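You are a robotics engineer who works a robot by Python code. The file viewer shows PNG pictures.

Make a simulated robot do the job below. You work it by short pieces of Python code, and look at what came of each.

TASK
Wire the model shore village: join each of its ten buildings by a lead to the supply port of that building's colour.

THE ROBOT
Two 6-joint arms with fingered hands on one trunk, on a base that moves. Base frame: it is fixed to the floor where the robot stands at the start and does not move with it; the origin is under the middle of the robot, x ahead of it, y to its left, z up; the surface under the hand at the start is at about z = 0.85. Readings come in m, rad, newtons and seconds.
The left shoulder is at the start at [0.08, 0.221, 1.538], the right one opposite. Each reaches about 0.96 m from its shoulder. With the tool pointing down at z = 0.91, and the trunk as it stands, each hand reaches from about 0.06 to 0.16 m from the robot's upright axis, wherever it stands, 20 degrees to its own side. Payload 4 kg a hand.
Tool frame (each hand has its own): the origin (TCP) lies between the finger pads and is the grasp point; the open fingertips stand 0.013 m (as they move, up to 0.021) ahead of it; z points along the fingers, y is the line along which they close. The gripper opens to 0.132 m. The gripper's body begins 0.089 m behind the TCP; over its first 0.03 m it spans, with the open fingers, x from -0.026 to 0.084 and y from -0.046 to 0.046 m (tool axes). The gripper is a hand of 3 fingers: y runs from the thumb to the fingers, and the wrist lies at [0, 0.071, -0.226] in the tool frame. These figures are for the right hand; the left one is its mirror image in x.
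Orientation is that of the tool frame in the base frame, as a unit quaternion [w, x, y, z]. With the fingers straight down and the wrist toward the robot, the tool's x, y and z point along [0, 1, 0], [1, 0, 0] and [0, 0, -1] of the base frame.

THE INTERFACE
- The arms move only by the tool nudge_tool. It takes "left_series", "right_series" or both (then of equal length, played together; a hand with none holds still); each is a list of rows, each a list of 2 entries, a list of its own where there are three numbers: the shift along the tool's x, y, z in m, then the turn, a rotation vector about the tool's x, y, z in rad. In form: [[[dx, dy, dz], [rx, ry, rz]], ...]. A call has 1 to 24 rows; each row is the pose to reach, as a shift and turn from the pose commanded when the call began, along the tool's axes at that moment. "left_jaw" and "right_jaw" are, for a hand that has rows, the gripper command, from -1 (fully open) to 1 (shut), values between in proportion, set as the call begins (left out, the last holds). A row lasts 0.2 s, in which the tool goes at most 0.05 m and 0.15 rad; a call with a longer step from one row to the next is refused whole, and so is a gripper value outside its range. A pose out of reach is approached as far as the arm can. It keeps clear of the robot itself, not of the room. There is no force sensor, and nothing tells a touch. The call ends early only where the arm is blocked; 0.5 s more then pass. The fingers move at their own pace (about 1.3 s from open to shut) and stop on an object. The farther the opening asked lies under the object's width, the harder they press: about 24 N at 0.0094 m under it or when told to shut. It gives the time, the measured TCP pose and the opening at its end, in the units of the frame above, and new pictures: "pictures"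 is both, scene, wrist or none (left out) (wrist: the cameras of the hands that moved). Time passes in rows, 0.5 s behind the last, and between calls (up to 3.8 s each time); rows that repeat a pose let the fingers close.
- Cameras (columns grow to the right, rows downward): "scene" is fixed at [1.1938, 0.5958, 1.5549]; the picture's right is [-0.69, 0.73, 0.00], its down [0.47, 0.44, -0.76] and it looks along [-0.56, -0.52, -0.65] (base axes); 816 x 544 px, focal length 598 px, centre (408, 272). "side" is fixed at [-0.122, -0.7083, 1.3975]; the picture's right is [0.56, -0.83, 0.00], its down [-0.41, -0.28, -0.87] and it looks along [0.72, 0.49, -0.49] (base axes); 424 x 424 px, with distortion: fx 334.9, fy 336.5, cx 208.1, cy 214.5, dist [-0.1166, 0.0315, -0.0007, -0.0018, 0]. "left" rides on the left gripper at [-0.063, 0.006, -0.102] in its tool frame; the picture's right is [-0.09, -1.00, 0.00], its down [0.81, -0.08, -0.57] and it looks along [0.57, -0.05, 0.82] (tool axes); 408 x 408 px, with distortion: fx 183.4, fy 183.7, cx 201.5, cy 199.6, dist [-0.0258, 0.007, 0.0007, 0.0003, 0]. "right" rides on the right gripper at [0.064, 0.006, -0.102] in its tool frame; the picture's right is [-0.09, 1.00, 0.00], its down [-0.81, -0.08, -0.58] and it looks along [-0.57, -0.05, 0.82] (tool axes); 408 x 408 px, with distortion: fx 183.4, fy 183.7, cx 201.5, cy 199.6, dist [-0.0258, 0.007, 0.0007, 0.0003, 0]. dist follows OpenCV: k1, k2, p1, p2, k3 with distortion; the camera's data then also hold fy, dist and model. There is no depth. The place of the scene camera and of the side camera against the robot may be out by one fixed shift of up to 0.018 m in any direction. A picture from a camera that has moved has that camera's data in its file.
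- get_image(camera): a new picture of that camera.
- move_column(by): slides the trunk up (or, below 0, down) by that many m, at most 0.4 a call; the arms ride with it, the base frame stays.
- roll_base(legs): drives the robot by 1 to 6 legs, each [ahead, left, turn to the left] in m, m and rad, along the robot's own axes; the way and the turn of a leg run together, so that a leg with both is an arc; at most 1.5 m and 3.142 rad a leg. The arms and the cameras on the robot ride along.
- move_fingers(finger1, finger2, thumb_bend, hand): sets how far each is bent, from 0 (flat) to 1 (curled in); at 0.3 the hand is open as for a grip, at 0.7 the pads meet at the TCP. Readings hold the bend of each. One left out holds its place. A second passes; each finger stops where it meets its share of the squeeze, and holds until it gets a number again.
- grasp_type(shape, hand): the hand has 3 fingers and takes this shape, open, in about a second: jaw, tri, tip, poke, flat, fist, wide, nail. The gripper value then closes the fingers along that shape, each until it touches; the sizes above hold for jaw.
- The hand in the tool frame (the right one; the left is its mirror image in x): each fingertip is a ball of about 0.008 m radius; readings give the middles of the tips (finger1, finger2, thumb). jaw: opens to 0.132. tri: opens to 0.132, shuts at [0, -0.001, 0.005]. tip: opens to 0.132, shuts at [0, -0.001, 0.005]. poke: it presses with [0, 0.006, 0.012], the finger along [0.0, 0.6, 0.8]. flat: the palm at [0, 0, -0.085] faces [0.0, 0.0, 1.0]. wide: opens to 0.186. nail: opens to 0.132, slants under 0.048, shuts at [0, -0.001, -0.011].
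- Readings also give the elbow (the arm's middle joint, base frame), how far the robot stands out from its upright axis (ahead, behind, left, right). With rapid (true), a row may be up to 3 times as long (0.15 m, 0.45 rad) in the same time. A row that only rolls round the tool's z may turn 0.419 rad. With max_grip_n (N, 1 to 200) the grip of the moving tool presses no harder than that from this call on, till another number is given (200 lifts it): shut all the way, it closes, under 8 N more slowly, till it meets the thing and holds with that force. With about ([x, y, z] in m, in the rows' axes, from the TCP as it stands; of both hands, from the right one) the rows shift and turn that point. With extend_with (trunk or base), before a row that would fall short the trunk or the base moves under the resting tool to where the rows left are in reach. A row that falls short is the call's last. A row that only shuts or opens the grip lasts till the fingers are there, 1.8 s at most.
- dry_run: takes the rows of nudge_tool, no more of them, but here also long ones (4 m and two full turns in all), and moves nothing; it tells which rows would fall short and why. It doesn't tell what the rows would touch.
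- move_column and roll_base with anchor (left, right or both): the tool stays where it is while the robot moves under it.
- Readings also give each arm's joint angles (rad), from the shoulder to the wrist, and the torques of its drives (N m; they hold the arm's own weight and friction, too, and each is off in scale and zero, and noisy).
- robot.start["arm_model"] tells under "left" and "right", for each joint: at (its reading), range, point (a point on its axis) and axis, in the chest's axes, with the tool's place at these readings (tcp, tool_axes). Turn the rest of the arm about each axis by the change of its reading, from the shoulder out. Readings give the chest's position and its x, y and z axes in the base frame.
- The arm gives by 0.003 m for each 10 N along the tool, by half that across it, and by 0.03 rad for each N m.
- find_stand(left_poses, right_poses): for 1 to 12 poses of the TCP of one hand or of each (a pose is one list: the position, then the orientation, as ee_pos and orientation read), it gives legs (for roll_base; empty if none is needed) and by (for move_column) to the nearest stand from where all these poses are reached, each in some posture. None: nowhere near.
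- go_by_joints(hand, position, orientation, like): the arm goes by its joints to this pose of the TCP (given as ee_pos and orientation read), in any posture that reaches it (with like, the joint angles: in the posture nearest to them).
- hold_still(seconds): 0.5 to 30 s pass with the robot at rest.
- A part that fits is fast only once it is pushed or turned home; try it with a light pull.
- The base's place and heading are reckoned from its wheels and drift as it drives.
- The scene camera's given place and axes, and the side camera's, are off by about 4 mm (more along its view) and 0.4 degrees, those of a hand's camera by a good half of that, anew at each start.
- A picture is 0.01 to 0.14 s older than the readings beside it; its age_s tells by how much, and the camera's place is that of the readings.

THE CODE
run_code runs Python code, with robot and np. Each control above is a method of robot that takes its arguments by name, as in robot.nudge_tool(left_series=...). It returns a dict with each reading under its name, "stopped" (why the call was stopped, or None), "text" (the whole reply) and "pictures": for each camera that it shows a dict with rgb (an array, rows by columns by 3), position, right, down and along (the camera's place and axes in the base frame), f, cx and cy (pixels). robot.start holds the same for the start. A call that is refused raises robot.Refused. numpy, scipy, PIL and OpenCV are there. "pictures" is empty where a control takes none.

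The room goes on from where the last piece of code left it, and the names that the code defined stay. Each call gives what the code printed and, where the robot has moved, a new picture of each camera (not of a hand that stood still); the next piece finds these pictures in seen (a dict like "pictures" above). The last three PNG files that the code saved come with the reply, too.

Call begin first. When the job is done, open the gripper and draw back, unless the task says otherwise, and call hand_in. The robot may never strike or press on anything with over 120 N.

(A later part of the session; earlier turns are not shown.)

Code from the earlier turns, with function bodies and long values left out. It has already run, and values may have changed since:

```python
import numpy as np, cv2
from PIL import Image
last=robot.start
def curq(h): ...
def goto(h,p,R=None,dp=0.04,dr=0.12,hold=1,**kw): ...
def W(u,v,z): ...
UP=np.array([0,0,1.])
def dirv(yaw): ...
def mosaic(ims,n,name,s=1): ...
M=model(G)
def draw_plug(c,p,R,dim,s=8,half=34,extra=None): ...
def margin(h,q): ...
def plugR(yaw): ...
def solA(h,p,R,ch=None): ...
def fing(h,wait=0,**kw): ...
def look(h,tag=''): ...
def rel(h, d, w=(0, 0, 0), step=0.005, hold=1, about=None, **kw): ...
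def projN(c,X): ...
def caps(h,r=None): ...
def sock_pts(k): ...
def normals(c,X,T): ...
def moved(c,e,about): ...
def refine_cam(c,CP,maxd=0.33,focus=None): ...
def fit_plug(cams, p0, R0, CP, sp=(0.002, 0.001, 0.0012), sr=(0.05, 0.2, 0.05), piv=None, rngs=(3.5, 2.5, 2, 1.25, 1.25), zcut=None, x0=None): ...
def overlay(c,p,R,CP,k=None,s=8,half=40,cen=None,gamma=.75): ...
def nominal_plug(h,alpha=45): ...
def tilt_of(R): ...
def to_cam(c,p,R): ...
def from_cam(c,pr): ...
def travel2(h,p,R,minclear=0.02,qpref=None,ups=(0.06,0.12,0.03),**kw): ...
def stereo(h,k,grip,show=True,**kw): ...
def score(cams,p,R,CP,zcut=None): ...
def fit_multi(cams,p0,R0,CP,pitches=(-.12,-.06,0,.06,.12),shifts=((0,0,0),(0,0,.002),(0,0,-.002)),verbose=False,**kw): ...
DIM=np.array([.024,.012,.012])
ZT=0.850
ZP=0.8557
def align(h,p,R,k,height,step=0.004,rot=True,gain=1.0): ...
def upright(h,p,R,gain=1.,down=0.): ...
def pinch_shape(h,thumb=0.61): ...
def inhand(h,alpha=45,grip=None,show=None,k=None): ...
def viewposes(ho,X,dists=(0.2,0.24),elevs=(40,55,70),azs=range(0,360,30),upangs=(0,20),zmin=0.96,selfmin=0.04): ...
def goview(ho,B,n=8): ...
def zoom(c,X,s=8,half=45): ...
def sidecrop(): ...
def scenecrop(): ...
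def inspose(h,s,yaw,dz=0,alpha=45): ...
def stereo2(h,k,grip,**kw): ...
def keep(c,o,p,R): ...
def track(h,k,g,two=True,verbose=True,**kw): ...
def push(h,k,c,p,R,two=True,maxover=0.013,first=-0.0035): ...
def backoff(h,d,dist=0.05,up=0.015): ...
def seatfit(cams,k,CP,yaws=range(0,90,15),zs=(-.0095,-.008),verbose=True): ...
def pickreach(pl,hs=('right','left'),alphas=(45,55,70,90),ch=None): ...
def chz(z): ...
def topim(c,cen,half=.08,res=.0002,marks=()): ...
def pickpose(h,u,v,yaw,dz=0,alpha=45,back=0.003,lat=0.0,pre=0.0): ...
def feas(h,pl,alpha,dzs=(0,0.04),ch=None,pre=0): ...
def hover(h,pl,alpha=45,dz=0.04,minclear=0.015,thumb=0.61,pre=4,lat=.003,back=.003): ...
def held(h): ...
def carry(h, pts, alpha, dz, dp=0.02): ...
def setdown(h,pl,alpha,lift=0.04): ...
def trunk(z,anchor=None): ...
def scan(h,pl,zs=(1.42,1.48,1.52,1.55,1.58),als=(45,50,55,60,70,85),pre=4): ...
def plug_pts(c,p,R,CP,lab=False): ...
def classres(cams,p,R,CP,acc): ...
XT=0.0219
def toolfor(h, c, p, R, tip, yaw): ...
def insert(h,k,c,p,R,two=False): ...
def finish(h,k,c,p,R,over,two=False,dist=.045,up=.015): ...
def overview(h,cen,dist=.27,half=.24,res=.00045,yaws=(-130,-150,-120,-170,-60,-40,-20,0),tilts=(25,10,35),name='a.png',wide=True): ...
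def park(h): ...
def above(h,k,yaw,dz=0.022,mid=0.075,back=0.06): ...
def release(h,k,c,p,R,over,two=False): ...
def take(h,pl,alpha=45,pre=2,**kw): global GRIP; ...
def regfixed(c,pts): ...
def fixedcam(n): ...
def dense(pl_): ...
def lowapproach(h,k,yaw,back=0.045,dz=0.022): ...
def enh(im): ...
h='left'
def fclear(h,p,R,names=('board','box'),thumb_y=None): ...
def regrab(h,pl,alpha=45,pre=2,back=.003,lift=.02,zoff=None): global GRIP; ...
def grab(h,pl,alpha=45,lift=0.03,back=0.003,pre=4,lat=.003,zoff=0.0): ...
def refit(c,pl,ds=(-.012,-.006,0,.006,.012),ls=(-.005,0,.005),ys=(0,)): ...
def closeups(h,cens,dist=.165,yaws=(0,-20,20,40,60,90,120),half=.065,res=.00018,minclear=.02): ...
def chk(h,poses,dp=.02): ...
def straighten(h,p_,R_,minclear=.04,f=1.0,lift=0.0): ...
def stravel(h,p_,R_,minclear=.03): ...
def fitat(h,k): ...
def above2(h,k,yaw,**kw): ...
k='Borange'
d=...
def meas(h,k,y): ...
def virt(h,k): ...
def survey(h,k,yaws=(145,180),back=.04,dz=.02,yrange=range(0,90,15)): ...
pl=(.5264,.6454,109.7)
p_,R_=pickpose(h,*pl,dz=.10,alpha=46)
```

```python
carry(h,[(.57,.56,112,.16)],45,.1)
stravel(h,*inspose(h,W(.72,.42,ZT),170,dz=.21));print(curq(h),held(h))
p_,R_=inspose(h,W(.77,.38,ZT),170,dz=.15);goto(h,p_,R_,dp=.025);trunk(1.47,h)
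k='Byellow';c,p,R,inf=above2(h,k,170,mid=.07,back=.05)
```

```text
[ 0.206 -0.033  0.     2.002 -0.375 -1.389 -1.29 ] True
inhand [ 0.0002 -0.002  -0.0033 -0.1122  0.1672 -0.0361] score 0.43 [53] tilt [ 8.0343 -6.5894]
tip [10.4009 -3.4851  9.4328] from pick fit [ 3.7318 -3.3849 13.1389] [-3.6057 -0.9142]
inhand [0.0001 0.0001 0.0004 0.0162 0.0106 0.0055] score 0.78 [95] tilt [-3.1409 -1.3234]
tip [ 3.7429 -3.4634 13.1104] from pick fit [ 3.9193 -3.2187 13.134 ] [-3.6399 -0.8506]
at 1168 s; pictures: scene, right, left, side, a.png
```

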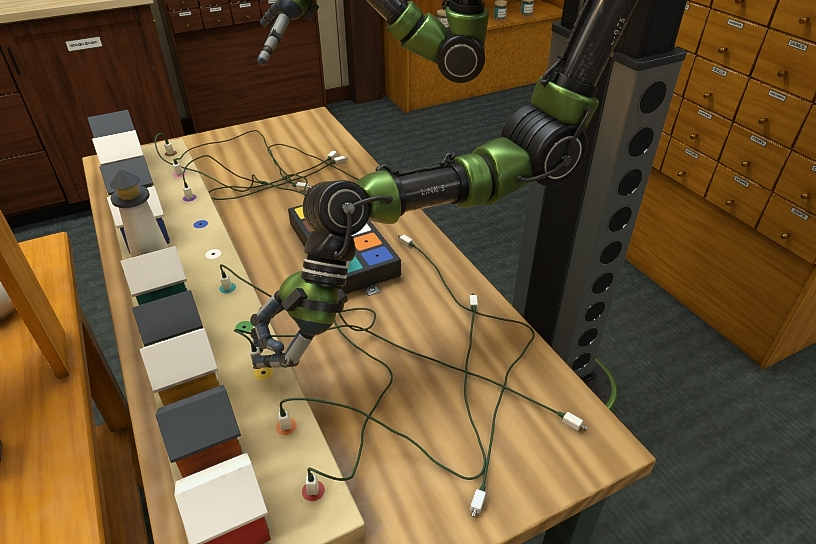

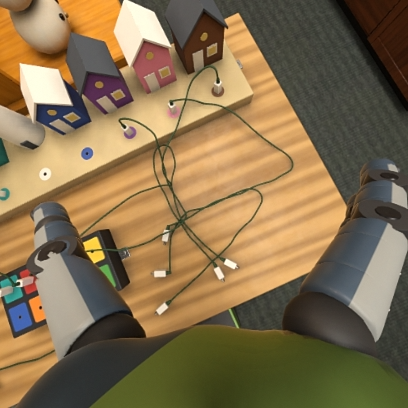

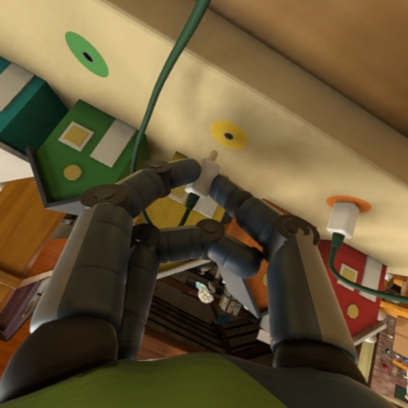

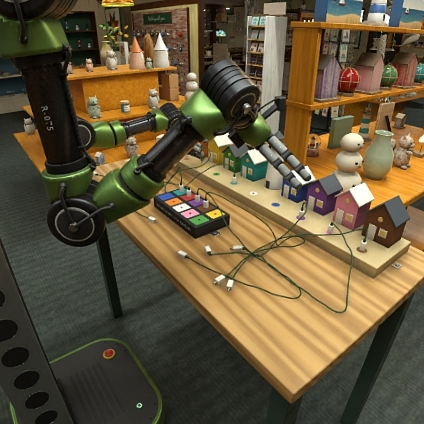

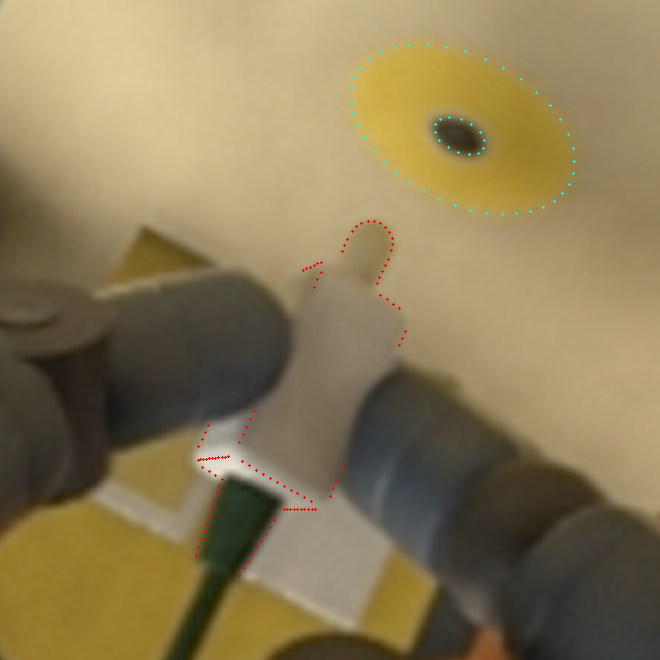

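```python
def plugin(h,k,c,p,R,up=.015,extra=.002):
    ok,c,o,p,R,over=insert(h,k,c,p,R)
    if not ok: return False,c,p,R,over
    g=to_cam(c,p,R);rel(h,-UP*extra,step=.002);z0=(p+R[:,0]*XT)[2];c,o,p,R=track(h,k,g,False);over+=extra+((p+R[:,0]*XT)[2]-z0)
    globals()['d']=finish(h,k,c,p,R,over,up=up);return True,c,p,R,over
ok,c,p,R,over=plugin(h,k,c,p,R)
```

```text
tip [0.27 0.61 6.72] tilt [0.4 0. ] dx [-0.   0.  -0.  -1.9  0.3  0. ] rms 0.25 tq [14.43  7.29 -0.47  0.71]
tip [0.34 0.59 1.89] tilt [1.1 0.1] dx [ 0.  -0.   0.   0.4  0.7 -0.3] rms 0.22 tq [14.21  7.48 -0.43  0.52]
tip [ 1.53 -0.07 -1.64] tilt [4.4 0.1] dx [-0.2  0.2 -0.  -0.3  3.2 -0.8] rms 0.33 tq [14.15  5.76 -0.28  0.31]
tip [ 2.42 -0.01 -3.11] tilt [5.  0.7] dx [-0.2  0.2  0.   0.3  0.3 -0.7] rms 0.30 tq [12.78  4.93 -0.24  0.22]
tip [ 2.56 -0.01 -4.67] tilt [3.1 1.6] dx [-0.5  0.3  0.   0.5 -2.1 -0.3] rms 0.33 tq [11.64  3.55 -0.08  0.  ]
tip [ 2.81  0.   -5.23] tilt [1.  1.7] dx [-0.7  0.3 -0.   0.4 -2.1  0.5] rms 0.34 tq [10.72  2.62  0.09 -0.18]
tip [ 2.11 -0.35 -9.22] tilt [-0.9  0.6] dx [-0.2  0.7  0.1 -1.4 -1.5  1.4] rms 0.37 tq [10.77  3.39 -0.06 -0.06]
seated 6.3
tip [ 1.42 -0.52 -9.97] tilt [-1.1  0.2] dx [ 0.2  0.   0.   0.2 -0.2  0.4] rms 0.42 tq [ 9.89  2.07 -0.03 -0.07]
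Byellow tip [-0.81 -0.57 -9.29] tilt [-5.7  0.1] score 0.71 [-9.3, -9.2, -8.9, -8.8]
[0.8532 0.3692 0.905 ] f1 [0.8509 0.3437 0.9026] [-0.0118  0.0225  0.0037] [-2.31 13.68  5.95 -0.13  0.36  0.22]
Byellow tip [ 0.36 -0.17 -9.15] tilt [-0.3  0.2] score 0.82 [-9.1, -9.1, -9.2, -9.1]
at 1179 s; pictures: scene, left, side, a.png, b.png
```

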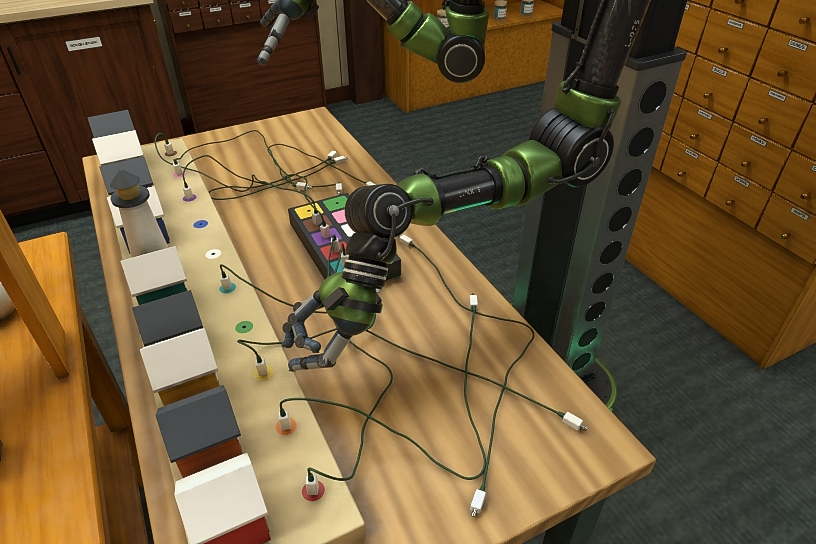

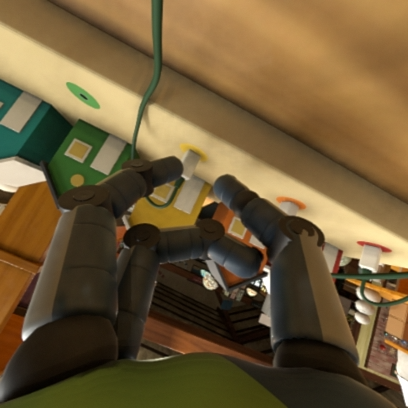

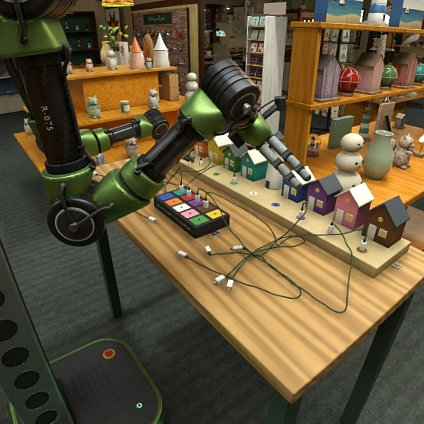

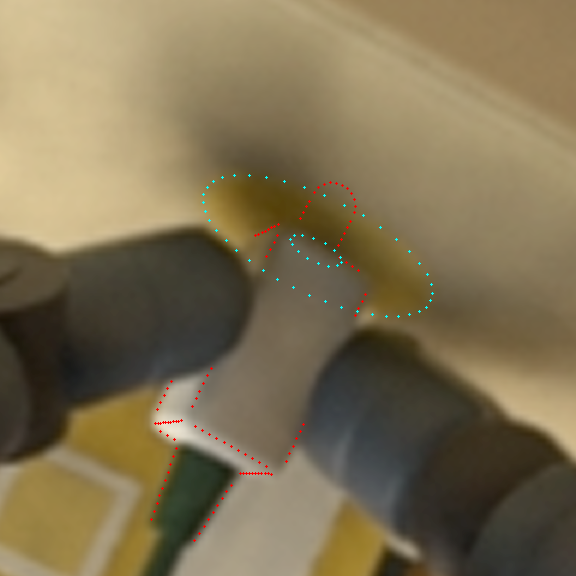

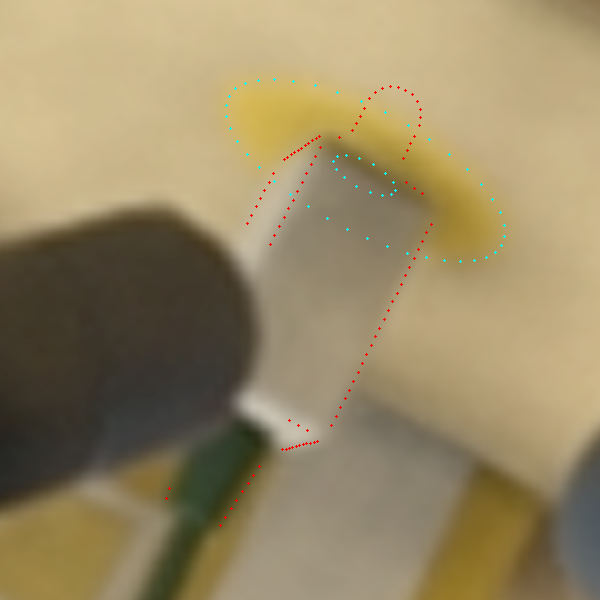

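```python
rel(h,d*.015+UP*.04,step=.015);rel(h,UP*.07+W(-.03,.0,0),step=.03);trunk(1.55)
c,f=overview(h,(.62,.40),dist=.30,half=.27,res=.0005,yaws=(-130,-150,-120,-170,-100))
```

```text
[[   0.6245    0.2442   -4.3008]
 [   0.4835    0.3484 -118.9222]
 [   0.4876    0.6223  114.2513]
 [   0.6706    0.6657   41.147 ]]
at 1187 s; pictures: scene, right, left, side, a.png
```

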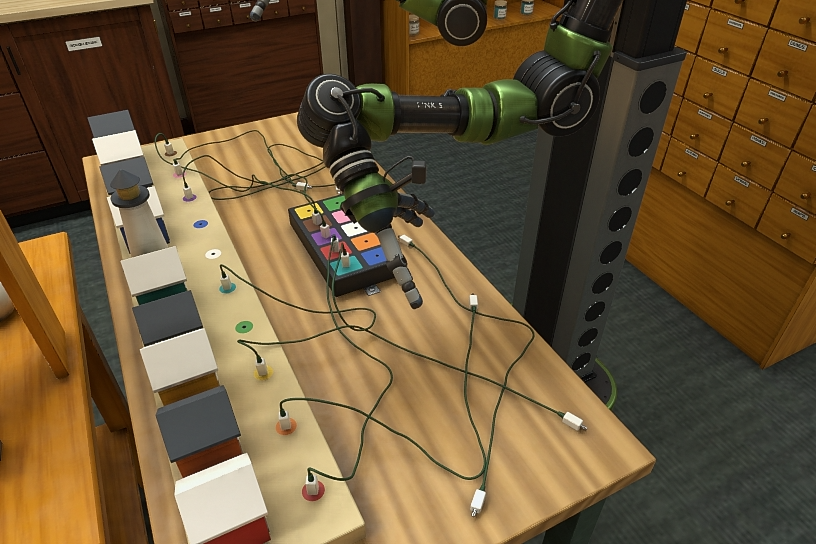

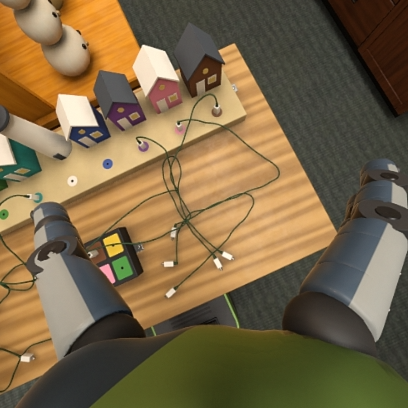

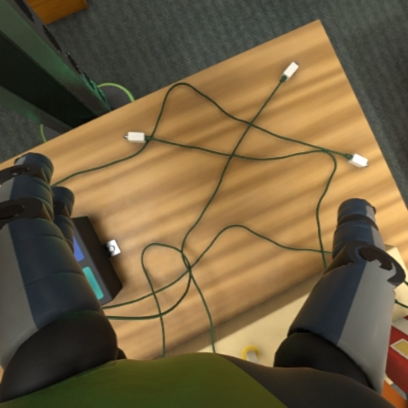

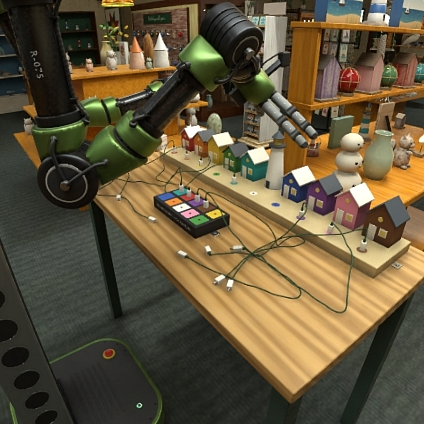

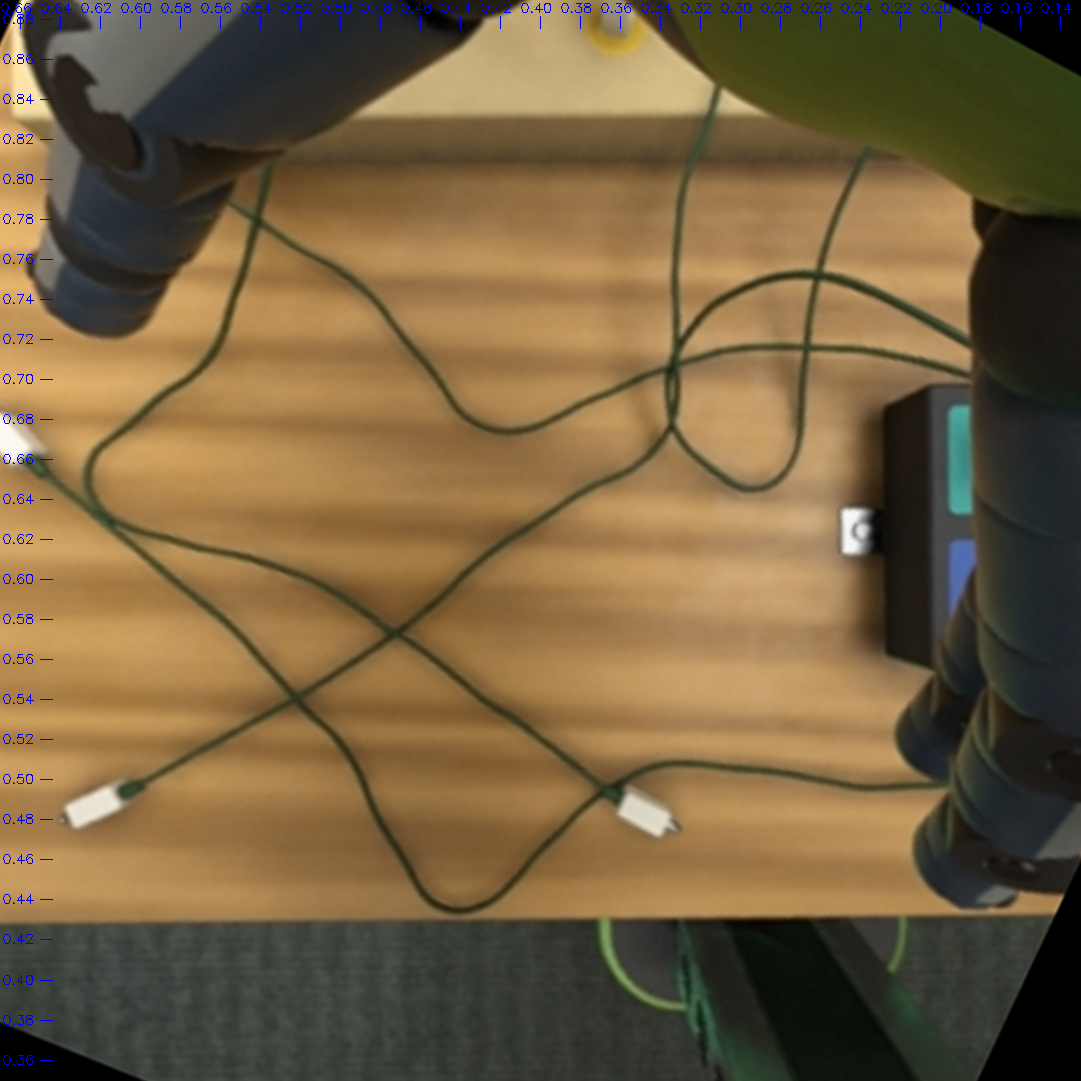

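```python
def qinfo(h,u,v,y,al,z):
    p,R=pickpose(h,u,v,y,alpha=al,back=0);q=solA(h,p,R,chz(z))
    return '      --    ' if q is None else '%5.2f(%5.2f)'%(margin(h,q),q[6])
for hh,y in (('left',61),('left',-119),('right',-119),('right',61)):
    for z in (1.45,1.55,1.585):
        print(hh,y,z,*[qinfo(hh,.4835,.348,y,a,z) for a in (55,70,80,90,100,110)])
for y in range(-180,180,30):
    print(y,*[qinfo('left',.68,.50,y,a,1.55) for a in (70,80,90,100)],'|',qinfo('left',.68,.50,y,45,1.42),qinfo('left',.68,.50,y,45,1.55))
```

```text
left 61 1.45  0.57(-2.35)  0.28(-2.73) -0.04(-3.04) -0.00( 3.01)  0.09( 2.88)  0.06( 2.83)
left 61 1.55  0.68(-2.05)  0.53(-2.47)  0.07(-2.93)  0.02( 2.98)  0.12( 2.78)  0.10( 2.69)
left 61 1.585  0.74(-1.93)  0.66(-2.34)  0.14(-2.87)  0.04( 2.96)  0.14( 2.74)  0.14( 2.64)
left -119 1.45 -0.60(-0.55) -0.52(-0.41) -0.46(-0.30) -0.38(-0.19) -0.30(-0.05) -0.23( 0.10)
left -119 1.55 -0.26(-0.58) -0.22(-0.41) -0.16(-0.29) -0.09(-0.15) -0.02( 0.00)  0.05( 0.17)
left -119 1.585 -0.11(-0.59) -0.10(-0.41) -0.05(-0.29)  0.01(-0.15)  0.09( 0.02)  0.15( 0.20)
right -119 1.45       --           --      0.21(-1.02)  0.15(-1.05)  0.20(-1.01)  0.30(-0.93)
right -119 1.55       --           --           --           --      0.53(-0.81)  0.59(-0.75)
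right -119 1.585       --           --           --           --           --      0.67(-0.67)
right 61 1.45  0.94( 1.35)  0.91( 1.67)  0.76( 1.81)  0.64( 1.92)  0.54( 1.99)  0.49( 2.03)
right 61 1.55  0.94( 0.96)  0.92( 1.40)  0.91( 1.59)  0.88( 1.71)  0.59( 1.76)       --    
right 61 1.585  0.92( 0.76)  0.92( 1.26)  0.84( 1.47)  0.64( 1.58)       --           --    
-180       --           --      0.52(-1.22)  0.60(-1.20) |       --           --    
-150       --           --      0.35(-0.78)  0.37(-0.74) |       --           --    
-120       --           --      0.30(-0.35)  0.23(-0.27) |       --           --    
-90       --           --      0.27( 0.06)  0.21( 0.20) |       --           --    
-60       --      0.26( 0.35)  0.25( 0.51)  0.28( 0.64) | -0.18( 0.19)       --    
-30  0.39( 0.66)  0.38( 0.82)  0.38( 0.96)  0.40( 1.08) |  0.13( 0.62)  0.38( 0.12)
0  0.75( 1.08)  0.68( 1.26)  0.62( 1.40)  0.58( 1.51) |  0.68( 0.88)  0.80( 0.46)
30  1.17( 1.58)  1.07( 1.76)  0.92( 1.88)  0.82( 1.96) |  0.18( 1.30)  1.05( 0.56)
60  0.31( 2.69)  0.43( 2.57)  0.48( 2.52)  0.50( 2.50) | -0.08(-3.08)  1.02(-1.98)
90  0.52(-2.48)  0.29(-2.71)  0.09(-2.91) -0.08(-3.08) |  0.51(-2.49)  0.79(-1.94)
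120  0.86(-1.96)  0.93(-2.07)  0.82(-2.18)  0.69(-2.31) |  0.55(-2.19)       --    
150       --      0.70(-1.61)  0.78(-1.66)  0.89(-1.69) |       --           --
at 1187 s; pictures: none, as the robot has not moved
```

```python
for y in (140,150,160,170,180):
    print(y,*[qinfo('left',.765,.42,y,a,z) for z in (1.42,1.5) for a in (70,76,85)],'|',qinfo('left',.765,.42,y-180,45,1.45),qinfo('left',.765,.42,y-180,45,1.52))
al=75;pl=(.4835,.3484,61);pinch_shape(h,.635)
p_,R_=pickpose(h,*pl,dz=.10,alpha=al);travel2(h,p_,R_,minclear=.05,qpref=solA(h,p_,R_));print(curq(h))
pl,n,e,im=hover(h,pl,alpha=al,thumb=.635,pre=0,lat=.0025,back=0);Image.fromarray(im).save('c.png');print(curq(h))
```

```text
140  0.44(-1.80)  0.45(-1.84)  0.49(-1.85)       --      0.29(-1.53)  0.70(-1.67) |  0.27( 0.48)       --    
150  0.39(-1.63)  0.37(-1.69)  0.40(-1.71)       --           --      0.63(-1.51) |  0.41( 0.60)  0.52( 0.33)
160       --      0.31(-1.53)  0.32(-1.56)       --           --      0.49(-1.34) |  0.58( 0.71)  0.66( 0.46)
170       --      0.27(-1.36)  0.24(-1.41)       --           --      0.25(-1.15) |  0.78( 0.80)  0.85( 0.55)
180       --           --      0.17(-1.26)       --           --           --     |  1.00( 0.90)  1.06( 0.63)
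[-0.218 -0.59   0.     2.147 -0.44  -0.833 -2.862]
near fit [ 0.4818  0.35   61.5346] 8 0.03
[-0.199 -0.538  0.     1.871 -0.538 -0.63  -2.731]
at 1200 s; pictures: scene, left, side, c.png
```

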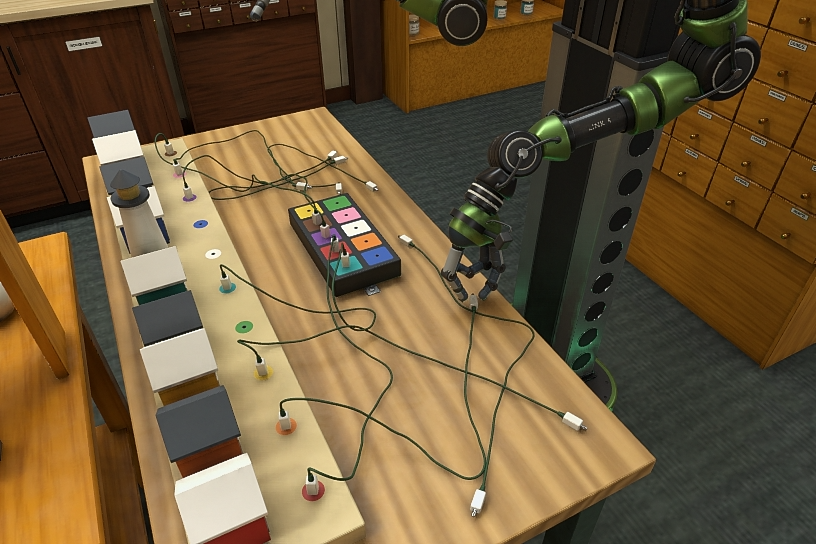

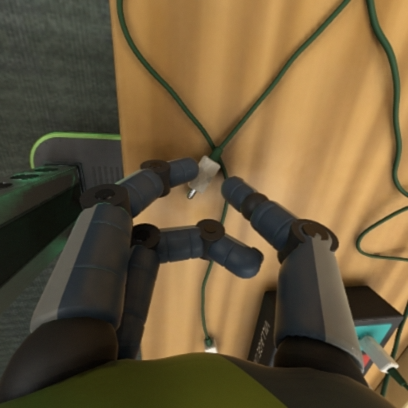

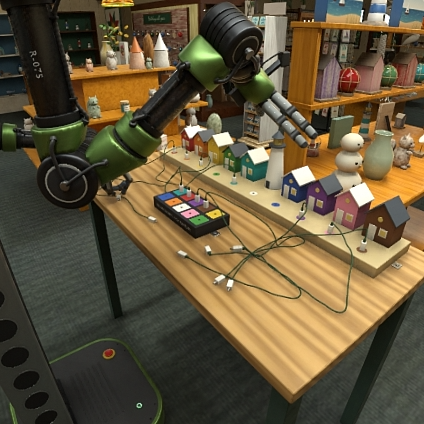

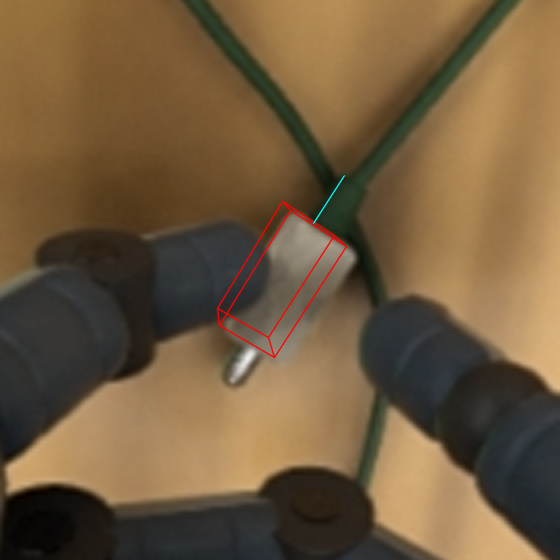

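```python
grab(h,np.array([.483,.349,61.3]),alpha=al,lift=.035,back=.004,pre=0,lat=.0025);print(held(h))
c=look(h);Image.fromarray(cv2.resize(c['rgb'][100:280,120:300],None,fx=4,fy=4,interpolation=cv2.INTER_CUBIC)).save('a.png')
```

```text
fit doubt [ 0.484   0.3488 62.1947] 18 0.10427317294014472
last move [ 2.3 -1.3 -1.4] cam-tcp [-0.1 -0.4 -0.7]
grip [-0.0123, 0.0079, 0.0042] [0.0001, -0.0135, 0.0065] 0.0097
True
at 1207 s; pictures: scene, left, side, a.png
```

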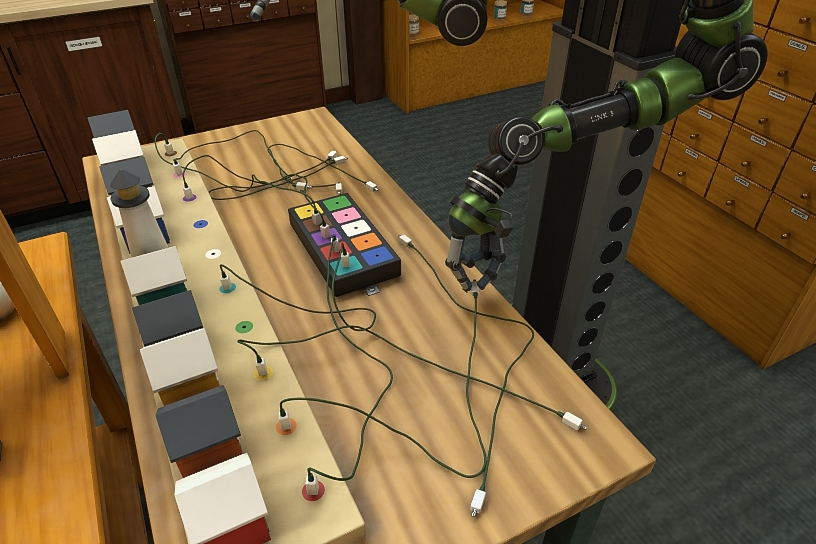

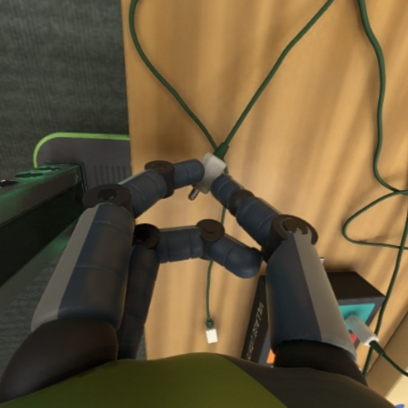

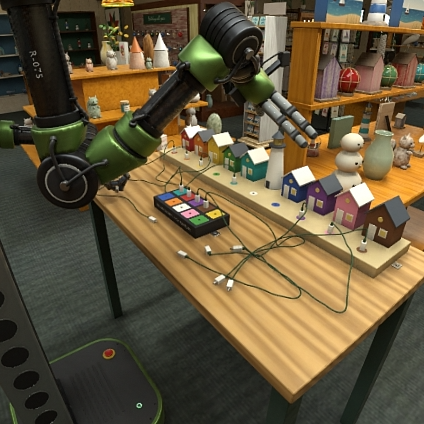

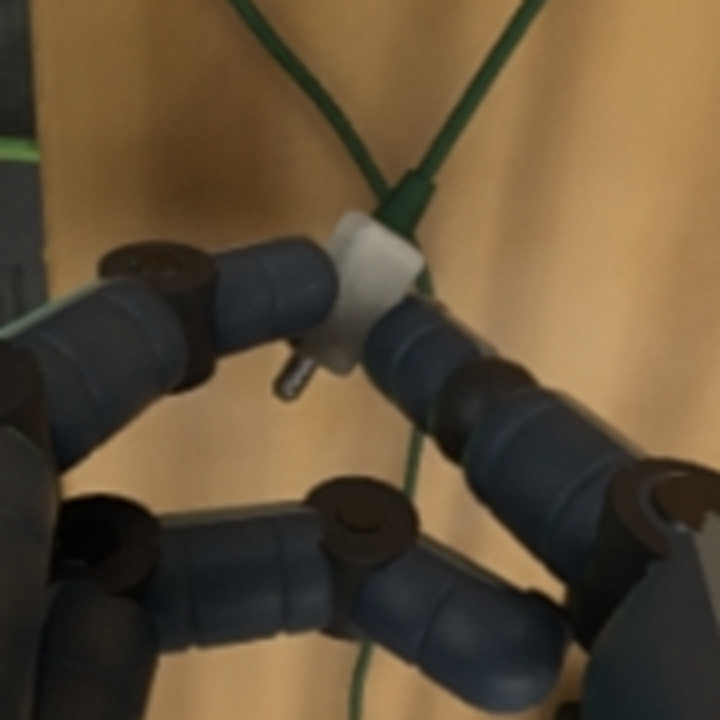

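```python
carry(h,[(.56,.36,90,.10),(.66,.38,120,.11)],al,.1);trunk(1.43,h)
carry(h,[(.74,.40,150,.07),(.762,.41,163,.03)],al,.1)
print(fclear(h,*pickpose(h,.762,.41,163,alpha=al,back=0),thumb_y=-.022),curq(h))
c=look(h);Image.fromarray(topim(c,(.72,.43),.12,.0003)).save('a.png')
```

```text
{'board': (0.001, 5), 'box': (0.1428, 2)} [ 0.01   0.716  0.     0.756 -0.752 -1.808 -1.543]
at 1215 s; pictures: scene, right, left, side, a.png
```

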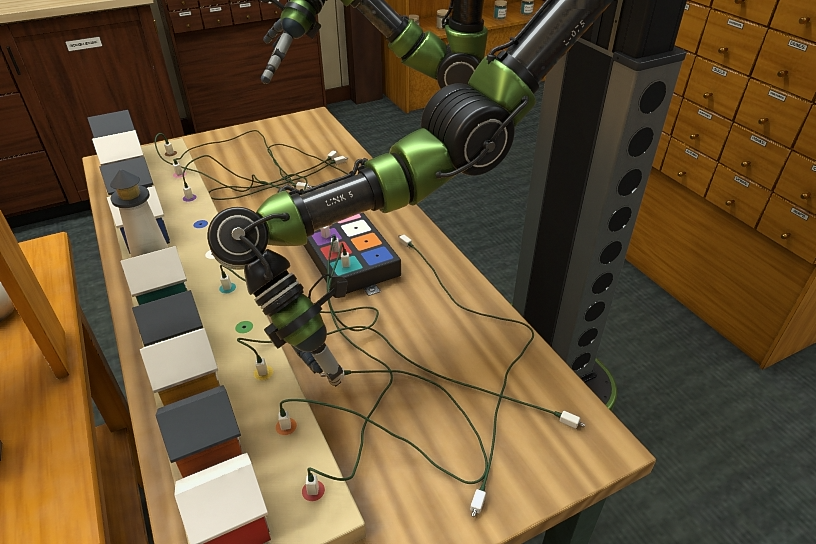

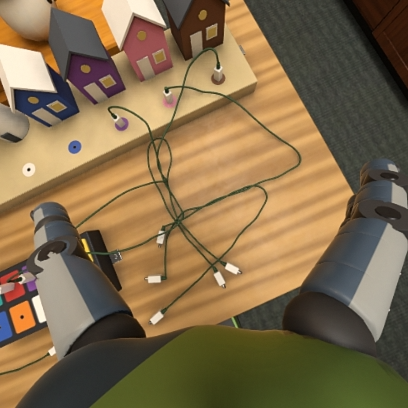

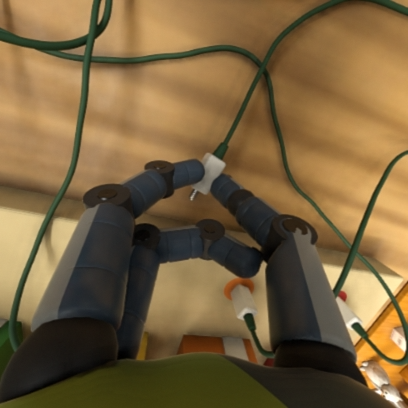

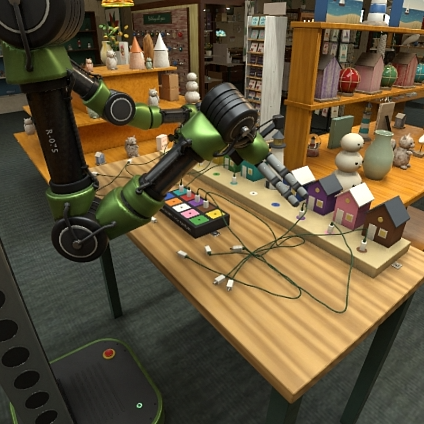

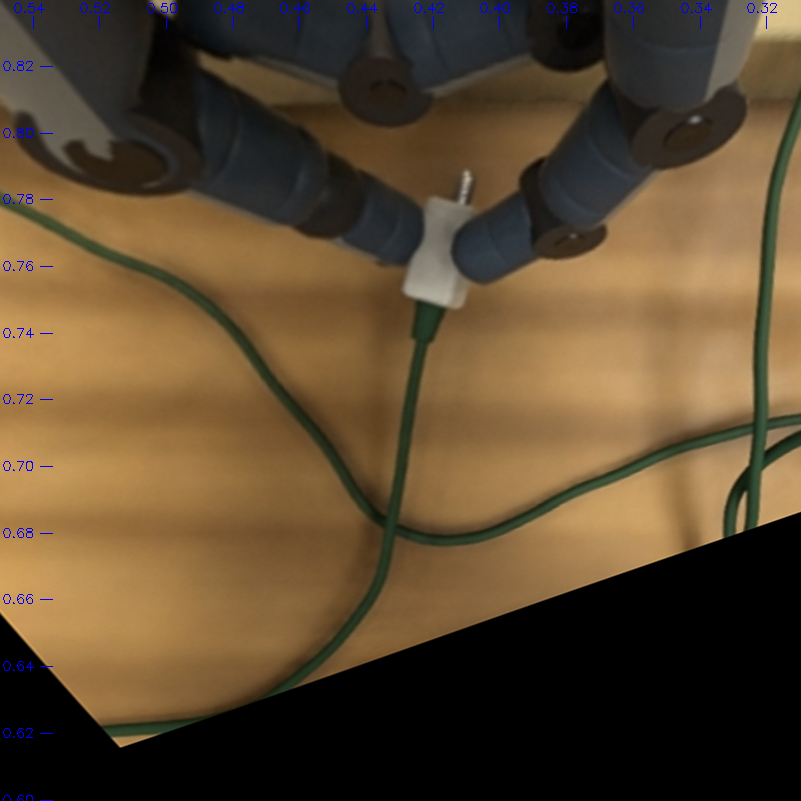

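```python
carry(h,[(.742,.412,163,.02)],al,.1);print(fclear(h,*pickpose(h,.742,.412,163,alpha=al,back=0),thumb_y=-.022))
p,R=pickpose(h,.742,.412,163,dz=0.0012,alpha=al,back=0);goto(h,p,R,dp=.006)
fing(h,finger1=0.65,thumb_bend=0.625);rel(h,UP*.05,step=.01);rel(h,UP*.06+W(-.06,.03,0),step=.02);trunk(1.55)
pl=(.4876,.6223,114);pinch_shape(h,.61)
p_,R_=pickpose(h,*pl,dz=.10,alpha=46);travel2(h,p_,R_,minclear=.05,qpref=solA(h,p_,R_))
p_,R_=pickpose(h,*pl,dz=.05,alpha=46,lat=.008);goto(h,p_,R_,dp=.02);c=look(h);pl,n,e=refit(c,pl,ys=(-8,0,8));print(pl,n,e)
Image.fromarray(draw_plug(c,W(pl[0],pl[1],ZP),plugR(pl[2]),DIM,5,60)).save('c.png')
```

```text
{'board': (0.0187, 5), 'box': (0.1351, 2)}
Traceback (most recent call last):
  File "code159", line 3, in <module>
    fing(h,finger1=0.65,thumb_bend=0.625);rel(h,UP*.05,step=.01);rel(h,UP*.06+W(-.06,.03,0),step=.02);trunk(1.55)
                                                                 ~~~^^^^^^^^^^^^^^^^^^^^^^^^^^^^^^^^^
  File "code27", line 7, in rel
    return follow(h,pa+[pa[-1]]*hold,force=True,**kw)
  File "code32", line 18, in follow
    r=upd(robot.nudge_tool(**a))
  File "code21", line 13, in upd
    if 'out of reach' in l: raise Short(l)
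                            ^^^^^^^^^^^^^^
Short: left hand out of reach, approached as far as the arm can: row 4 (row 4: joint 5 at its end (1 is at the shoulder); short by 0.009 m and 0.0 rad)
at 1222 s; pictures: scene, left, side
```

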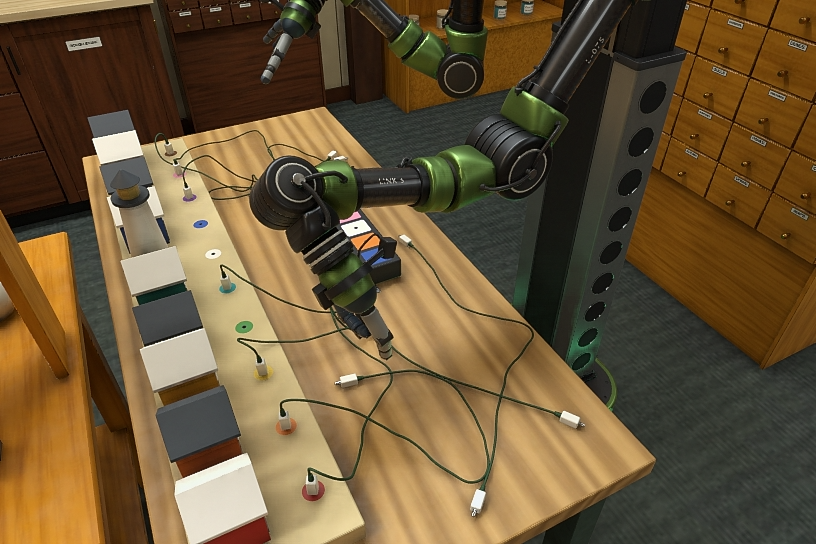

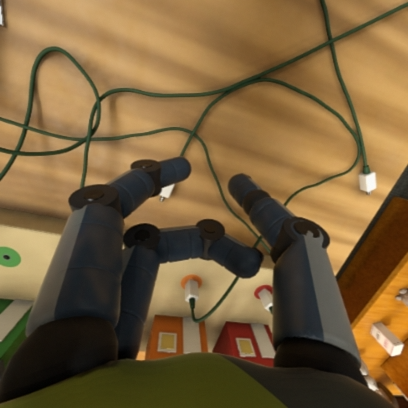

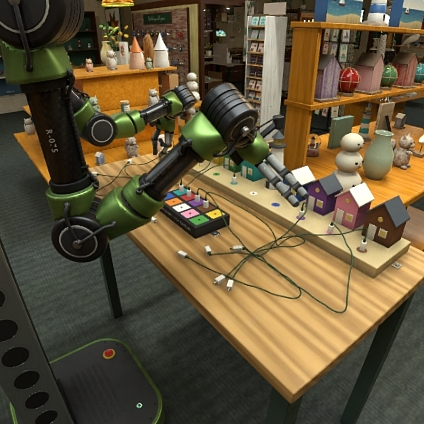

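```python
rel(h,-UP*.015,step=.015);trunk(1.47);trunk(1.55,h);print(curq(h))
pl=(.4876,.6223,114);pinch_shape(h,.61)
p_,R_=pickpose(h,*pl,dz=.10,alpha=46);travel2(h,p_,R_,minclear=.05,qpref=solA(h,p_,R_))
p_,R_=pickpose(h,*pl,dz=.05,alpha=46,lat=.008);goto(h,p_,R_,dp=.02);c=look(h);pl,n,e=refit(c,pl,ys=(-8,0,8));print(pl,n,e)
Image.fromarray(draw_plug(c,W(pl[0],pl[1],ZP),plugR(pl[2]),DIM,5,60)).save('c.png')
```

```text
[ 0.059  0.485  0.     1.056 -0.771 -1.822 -1.625]
[  0.4893   0.6172 123.3489] 38 0.1292660619421417
at 1231 s; pictures: scene, right, left, side, c.png
```

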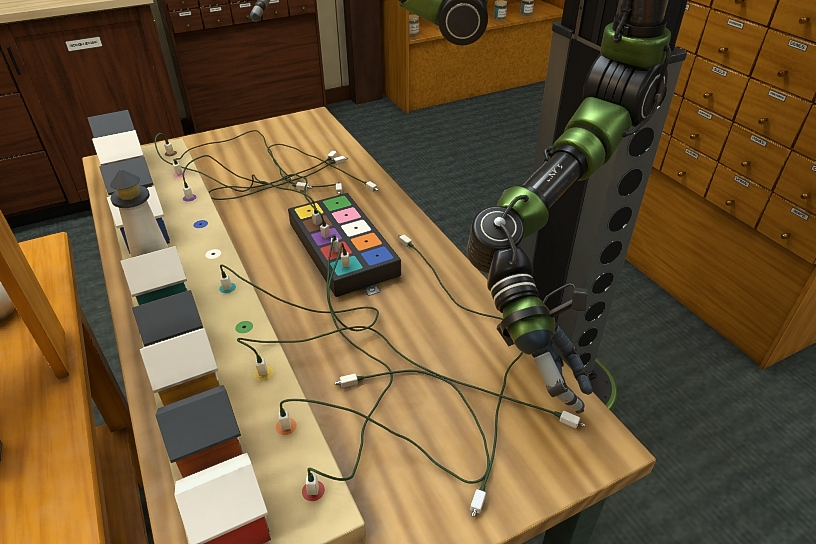

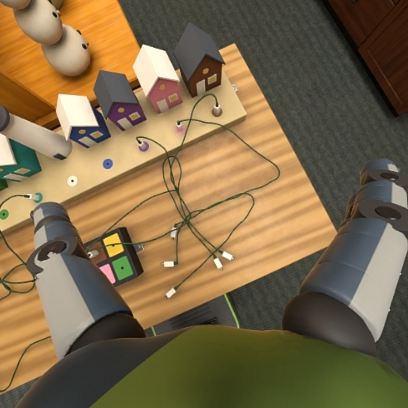

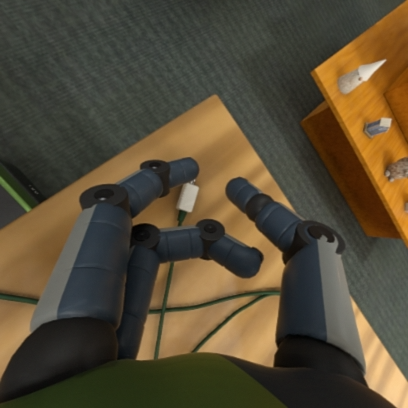

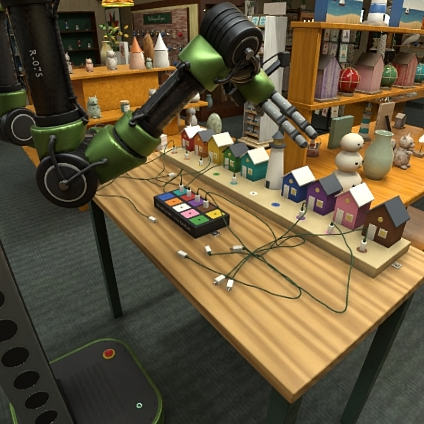

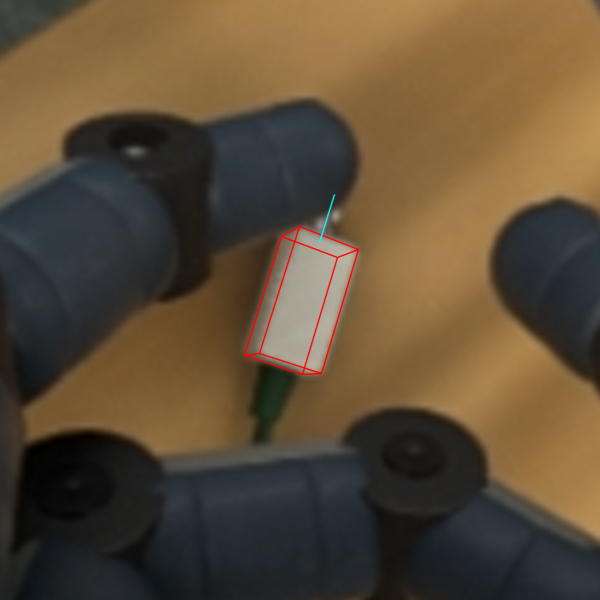

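```python
take(h,pl,alpha=45)
carry(h,[(.55,.53,120,.16)],45,.1)
stravel(h,*inspose(h,W(.66,.36,ZT),160,dz=.26));print(curq(h),held(h))
goto(h,*inspose(h,W(.73,.20,ZT),160,dz=.22),dp=.025);print(held(h))
```

```text
hover fit [  0.489    0.617  123.3786] 31 0.14
near fit [  0.4894   0.6178 123.3376] 35 0.14
last move [ 0.9  0.6 -2.1] cam-tcp [-0.6  0.7  0.4]
grip [-0.0119, 0.0106, 0.0038] [-0.0003, -0.0105, 0.005] 0.0091
inhand [-0.001   0.0004 -0.0008  0.0622  0.0569 -0.0078] score 0.71 [87] tilt [-32.301   47.2205]
[ 0.133 -0.176  0.     2.286 -0.311 -1.485 -1.426] True
True
at 1248 s; pictures: scene, left, side, c.png
```

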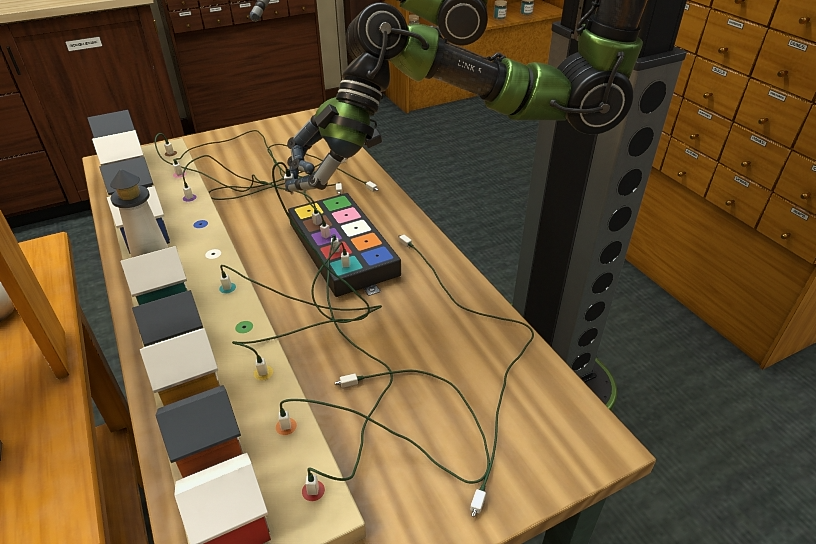

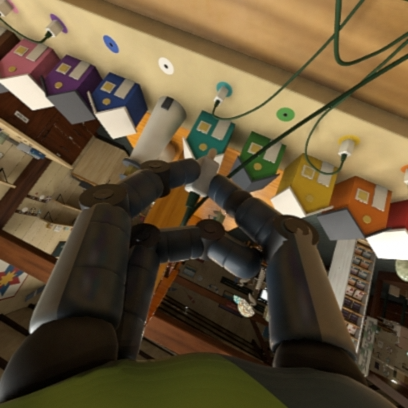

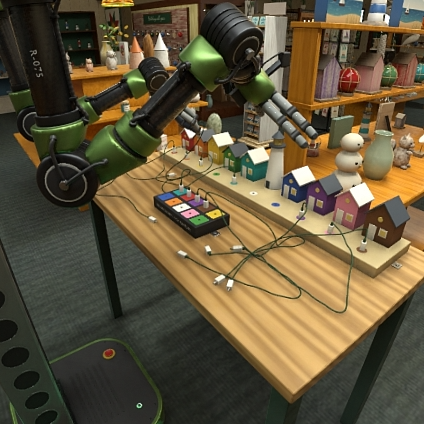

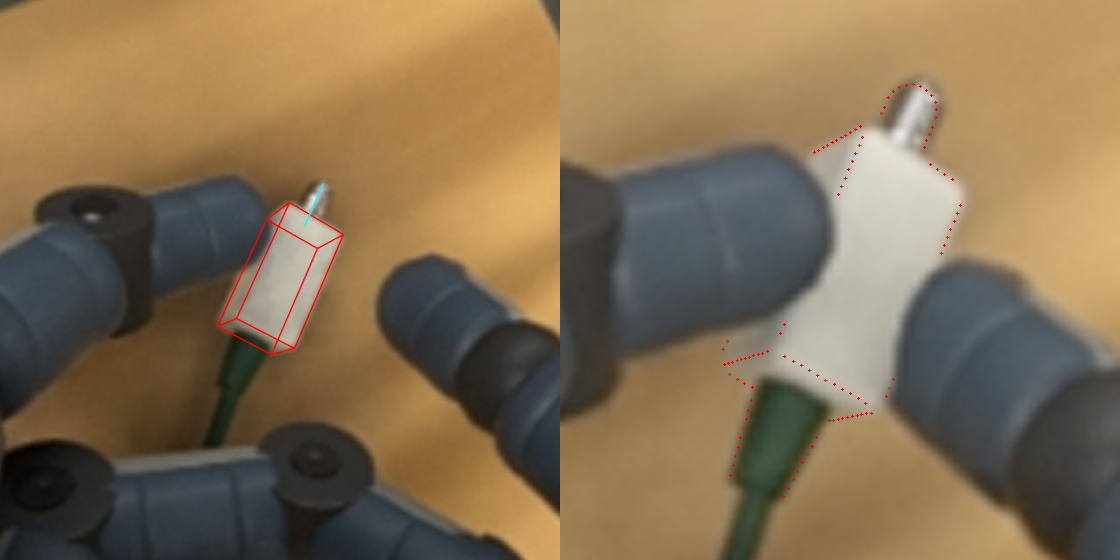

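```python
goto(h,*inspose(h,W(.73,.07,ZT),160,dz=.17),dp=.02);print(held(h),last[h+'_joint torques'])
goto(h,*inspose(h,W(.665,.01,ZT),160,dz=.15),dp=.015);print(held(h),last[h+'_joint torques'])
c=look(h);Image.fromarray(cv2.resize(c['rgb'],None,fx=2,fy=2,interpolation=cv2.INTER_CUBIC)).save('a.png')
s=robot.get_image(camera='side')['pictures']['side']['rgb'];Image.fromarray(cv2.resize(s[130:270,130:290],None,fx=6,fy=6,interpolation=cv2.INTER_CUBIC)).save('b.png')
```

```text
True [-1.44, 13.63, 1.35, 6.62, -0.46, 0.53, 0.28]
True [-2.12, 13.11, 1.5, 6.51, -0.54, 0.29, 0.37]
at 1252 s; pictures: scene, left, side, a.png, b.png
```

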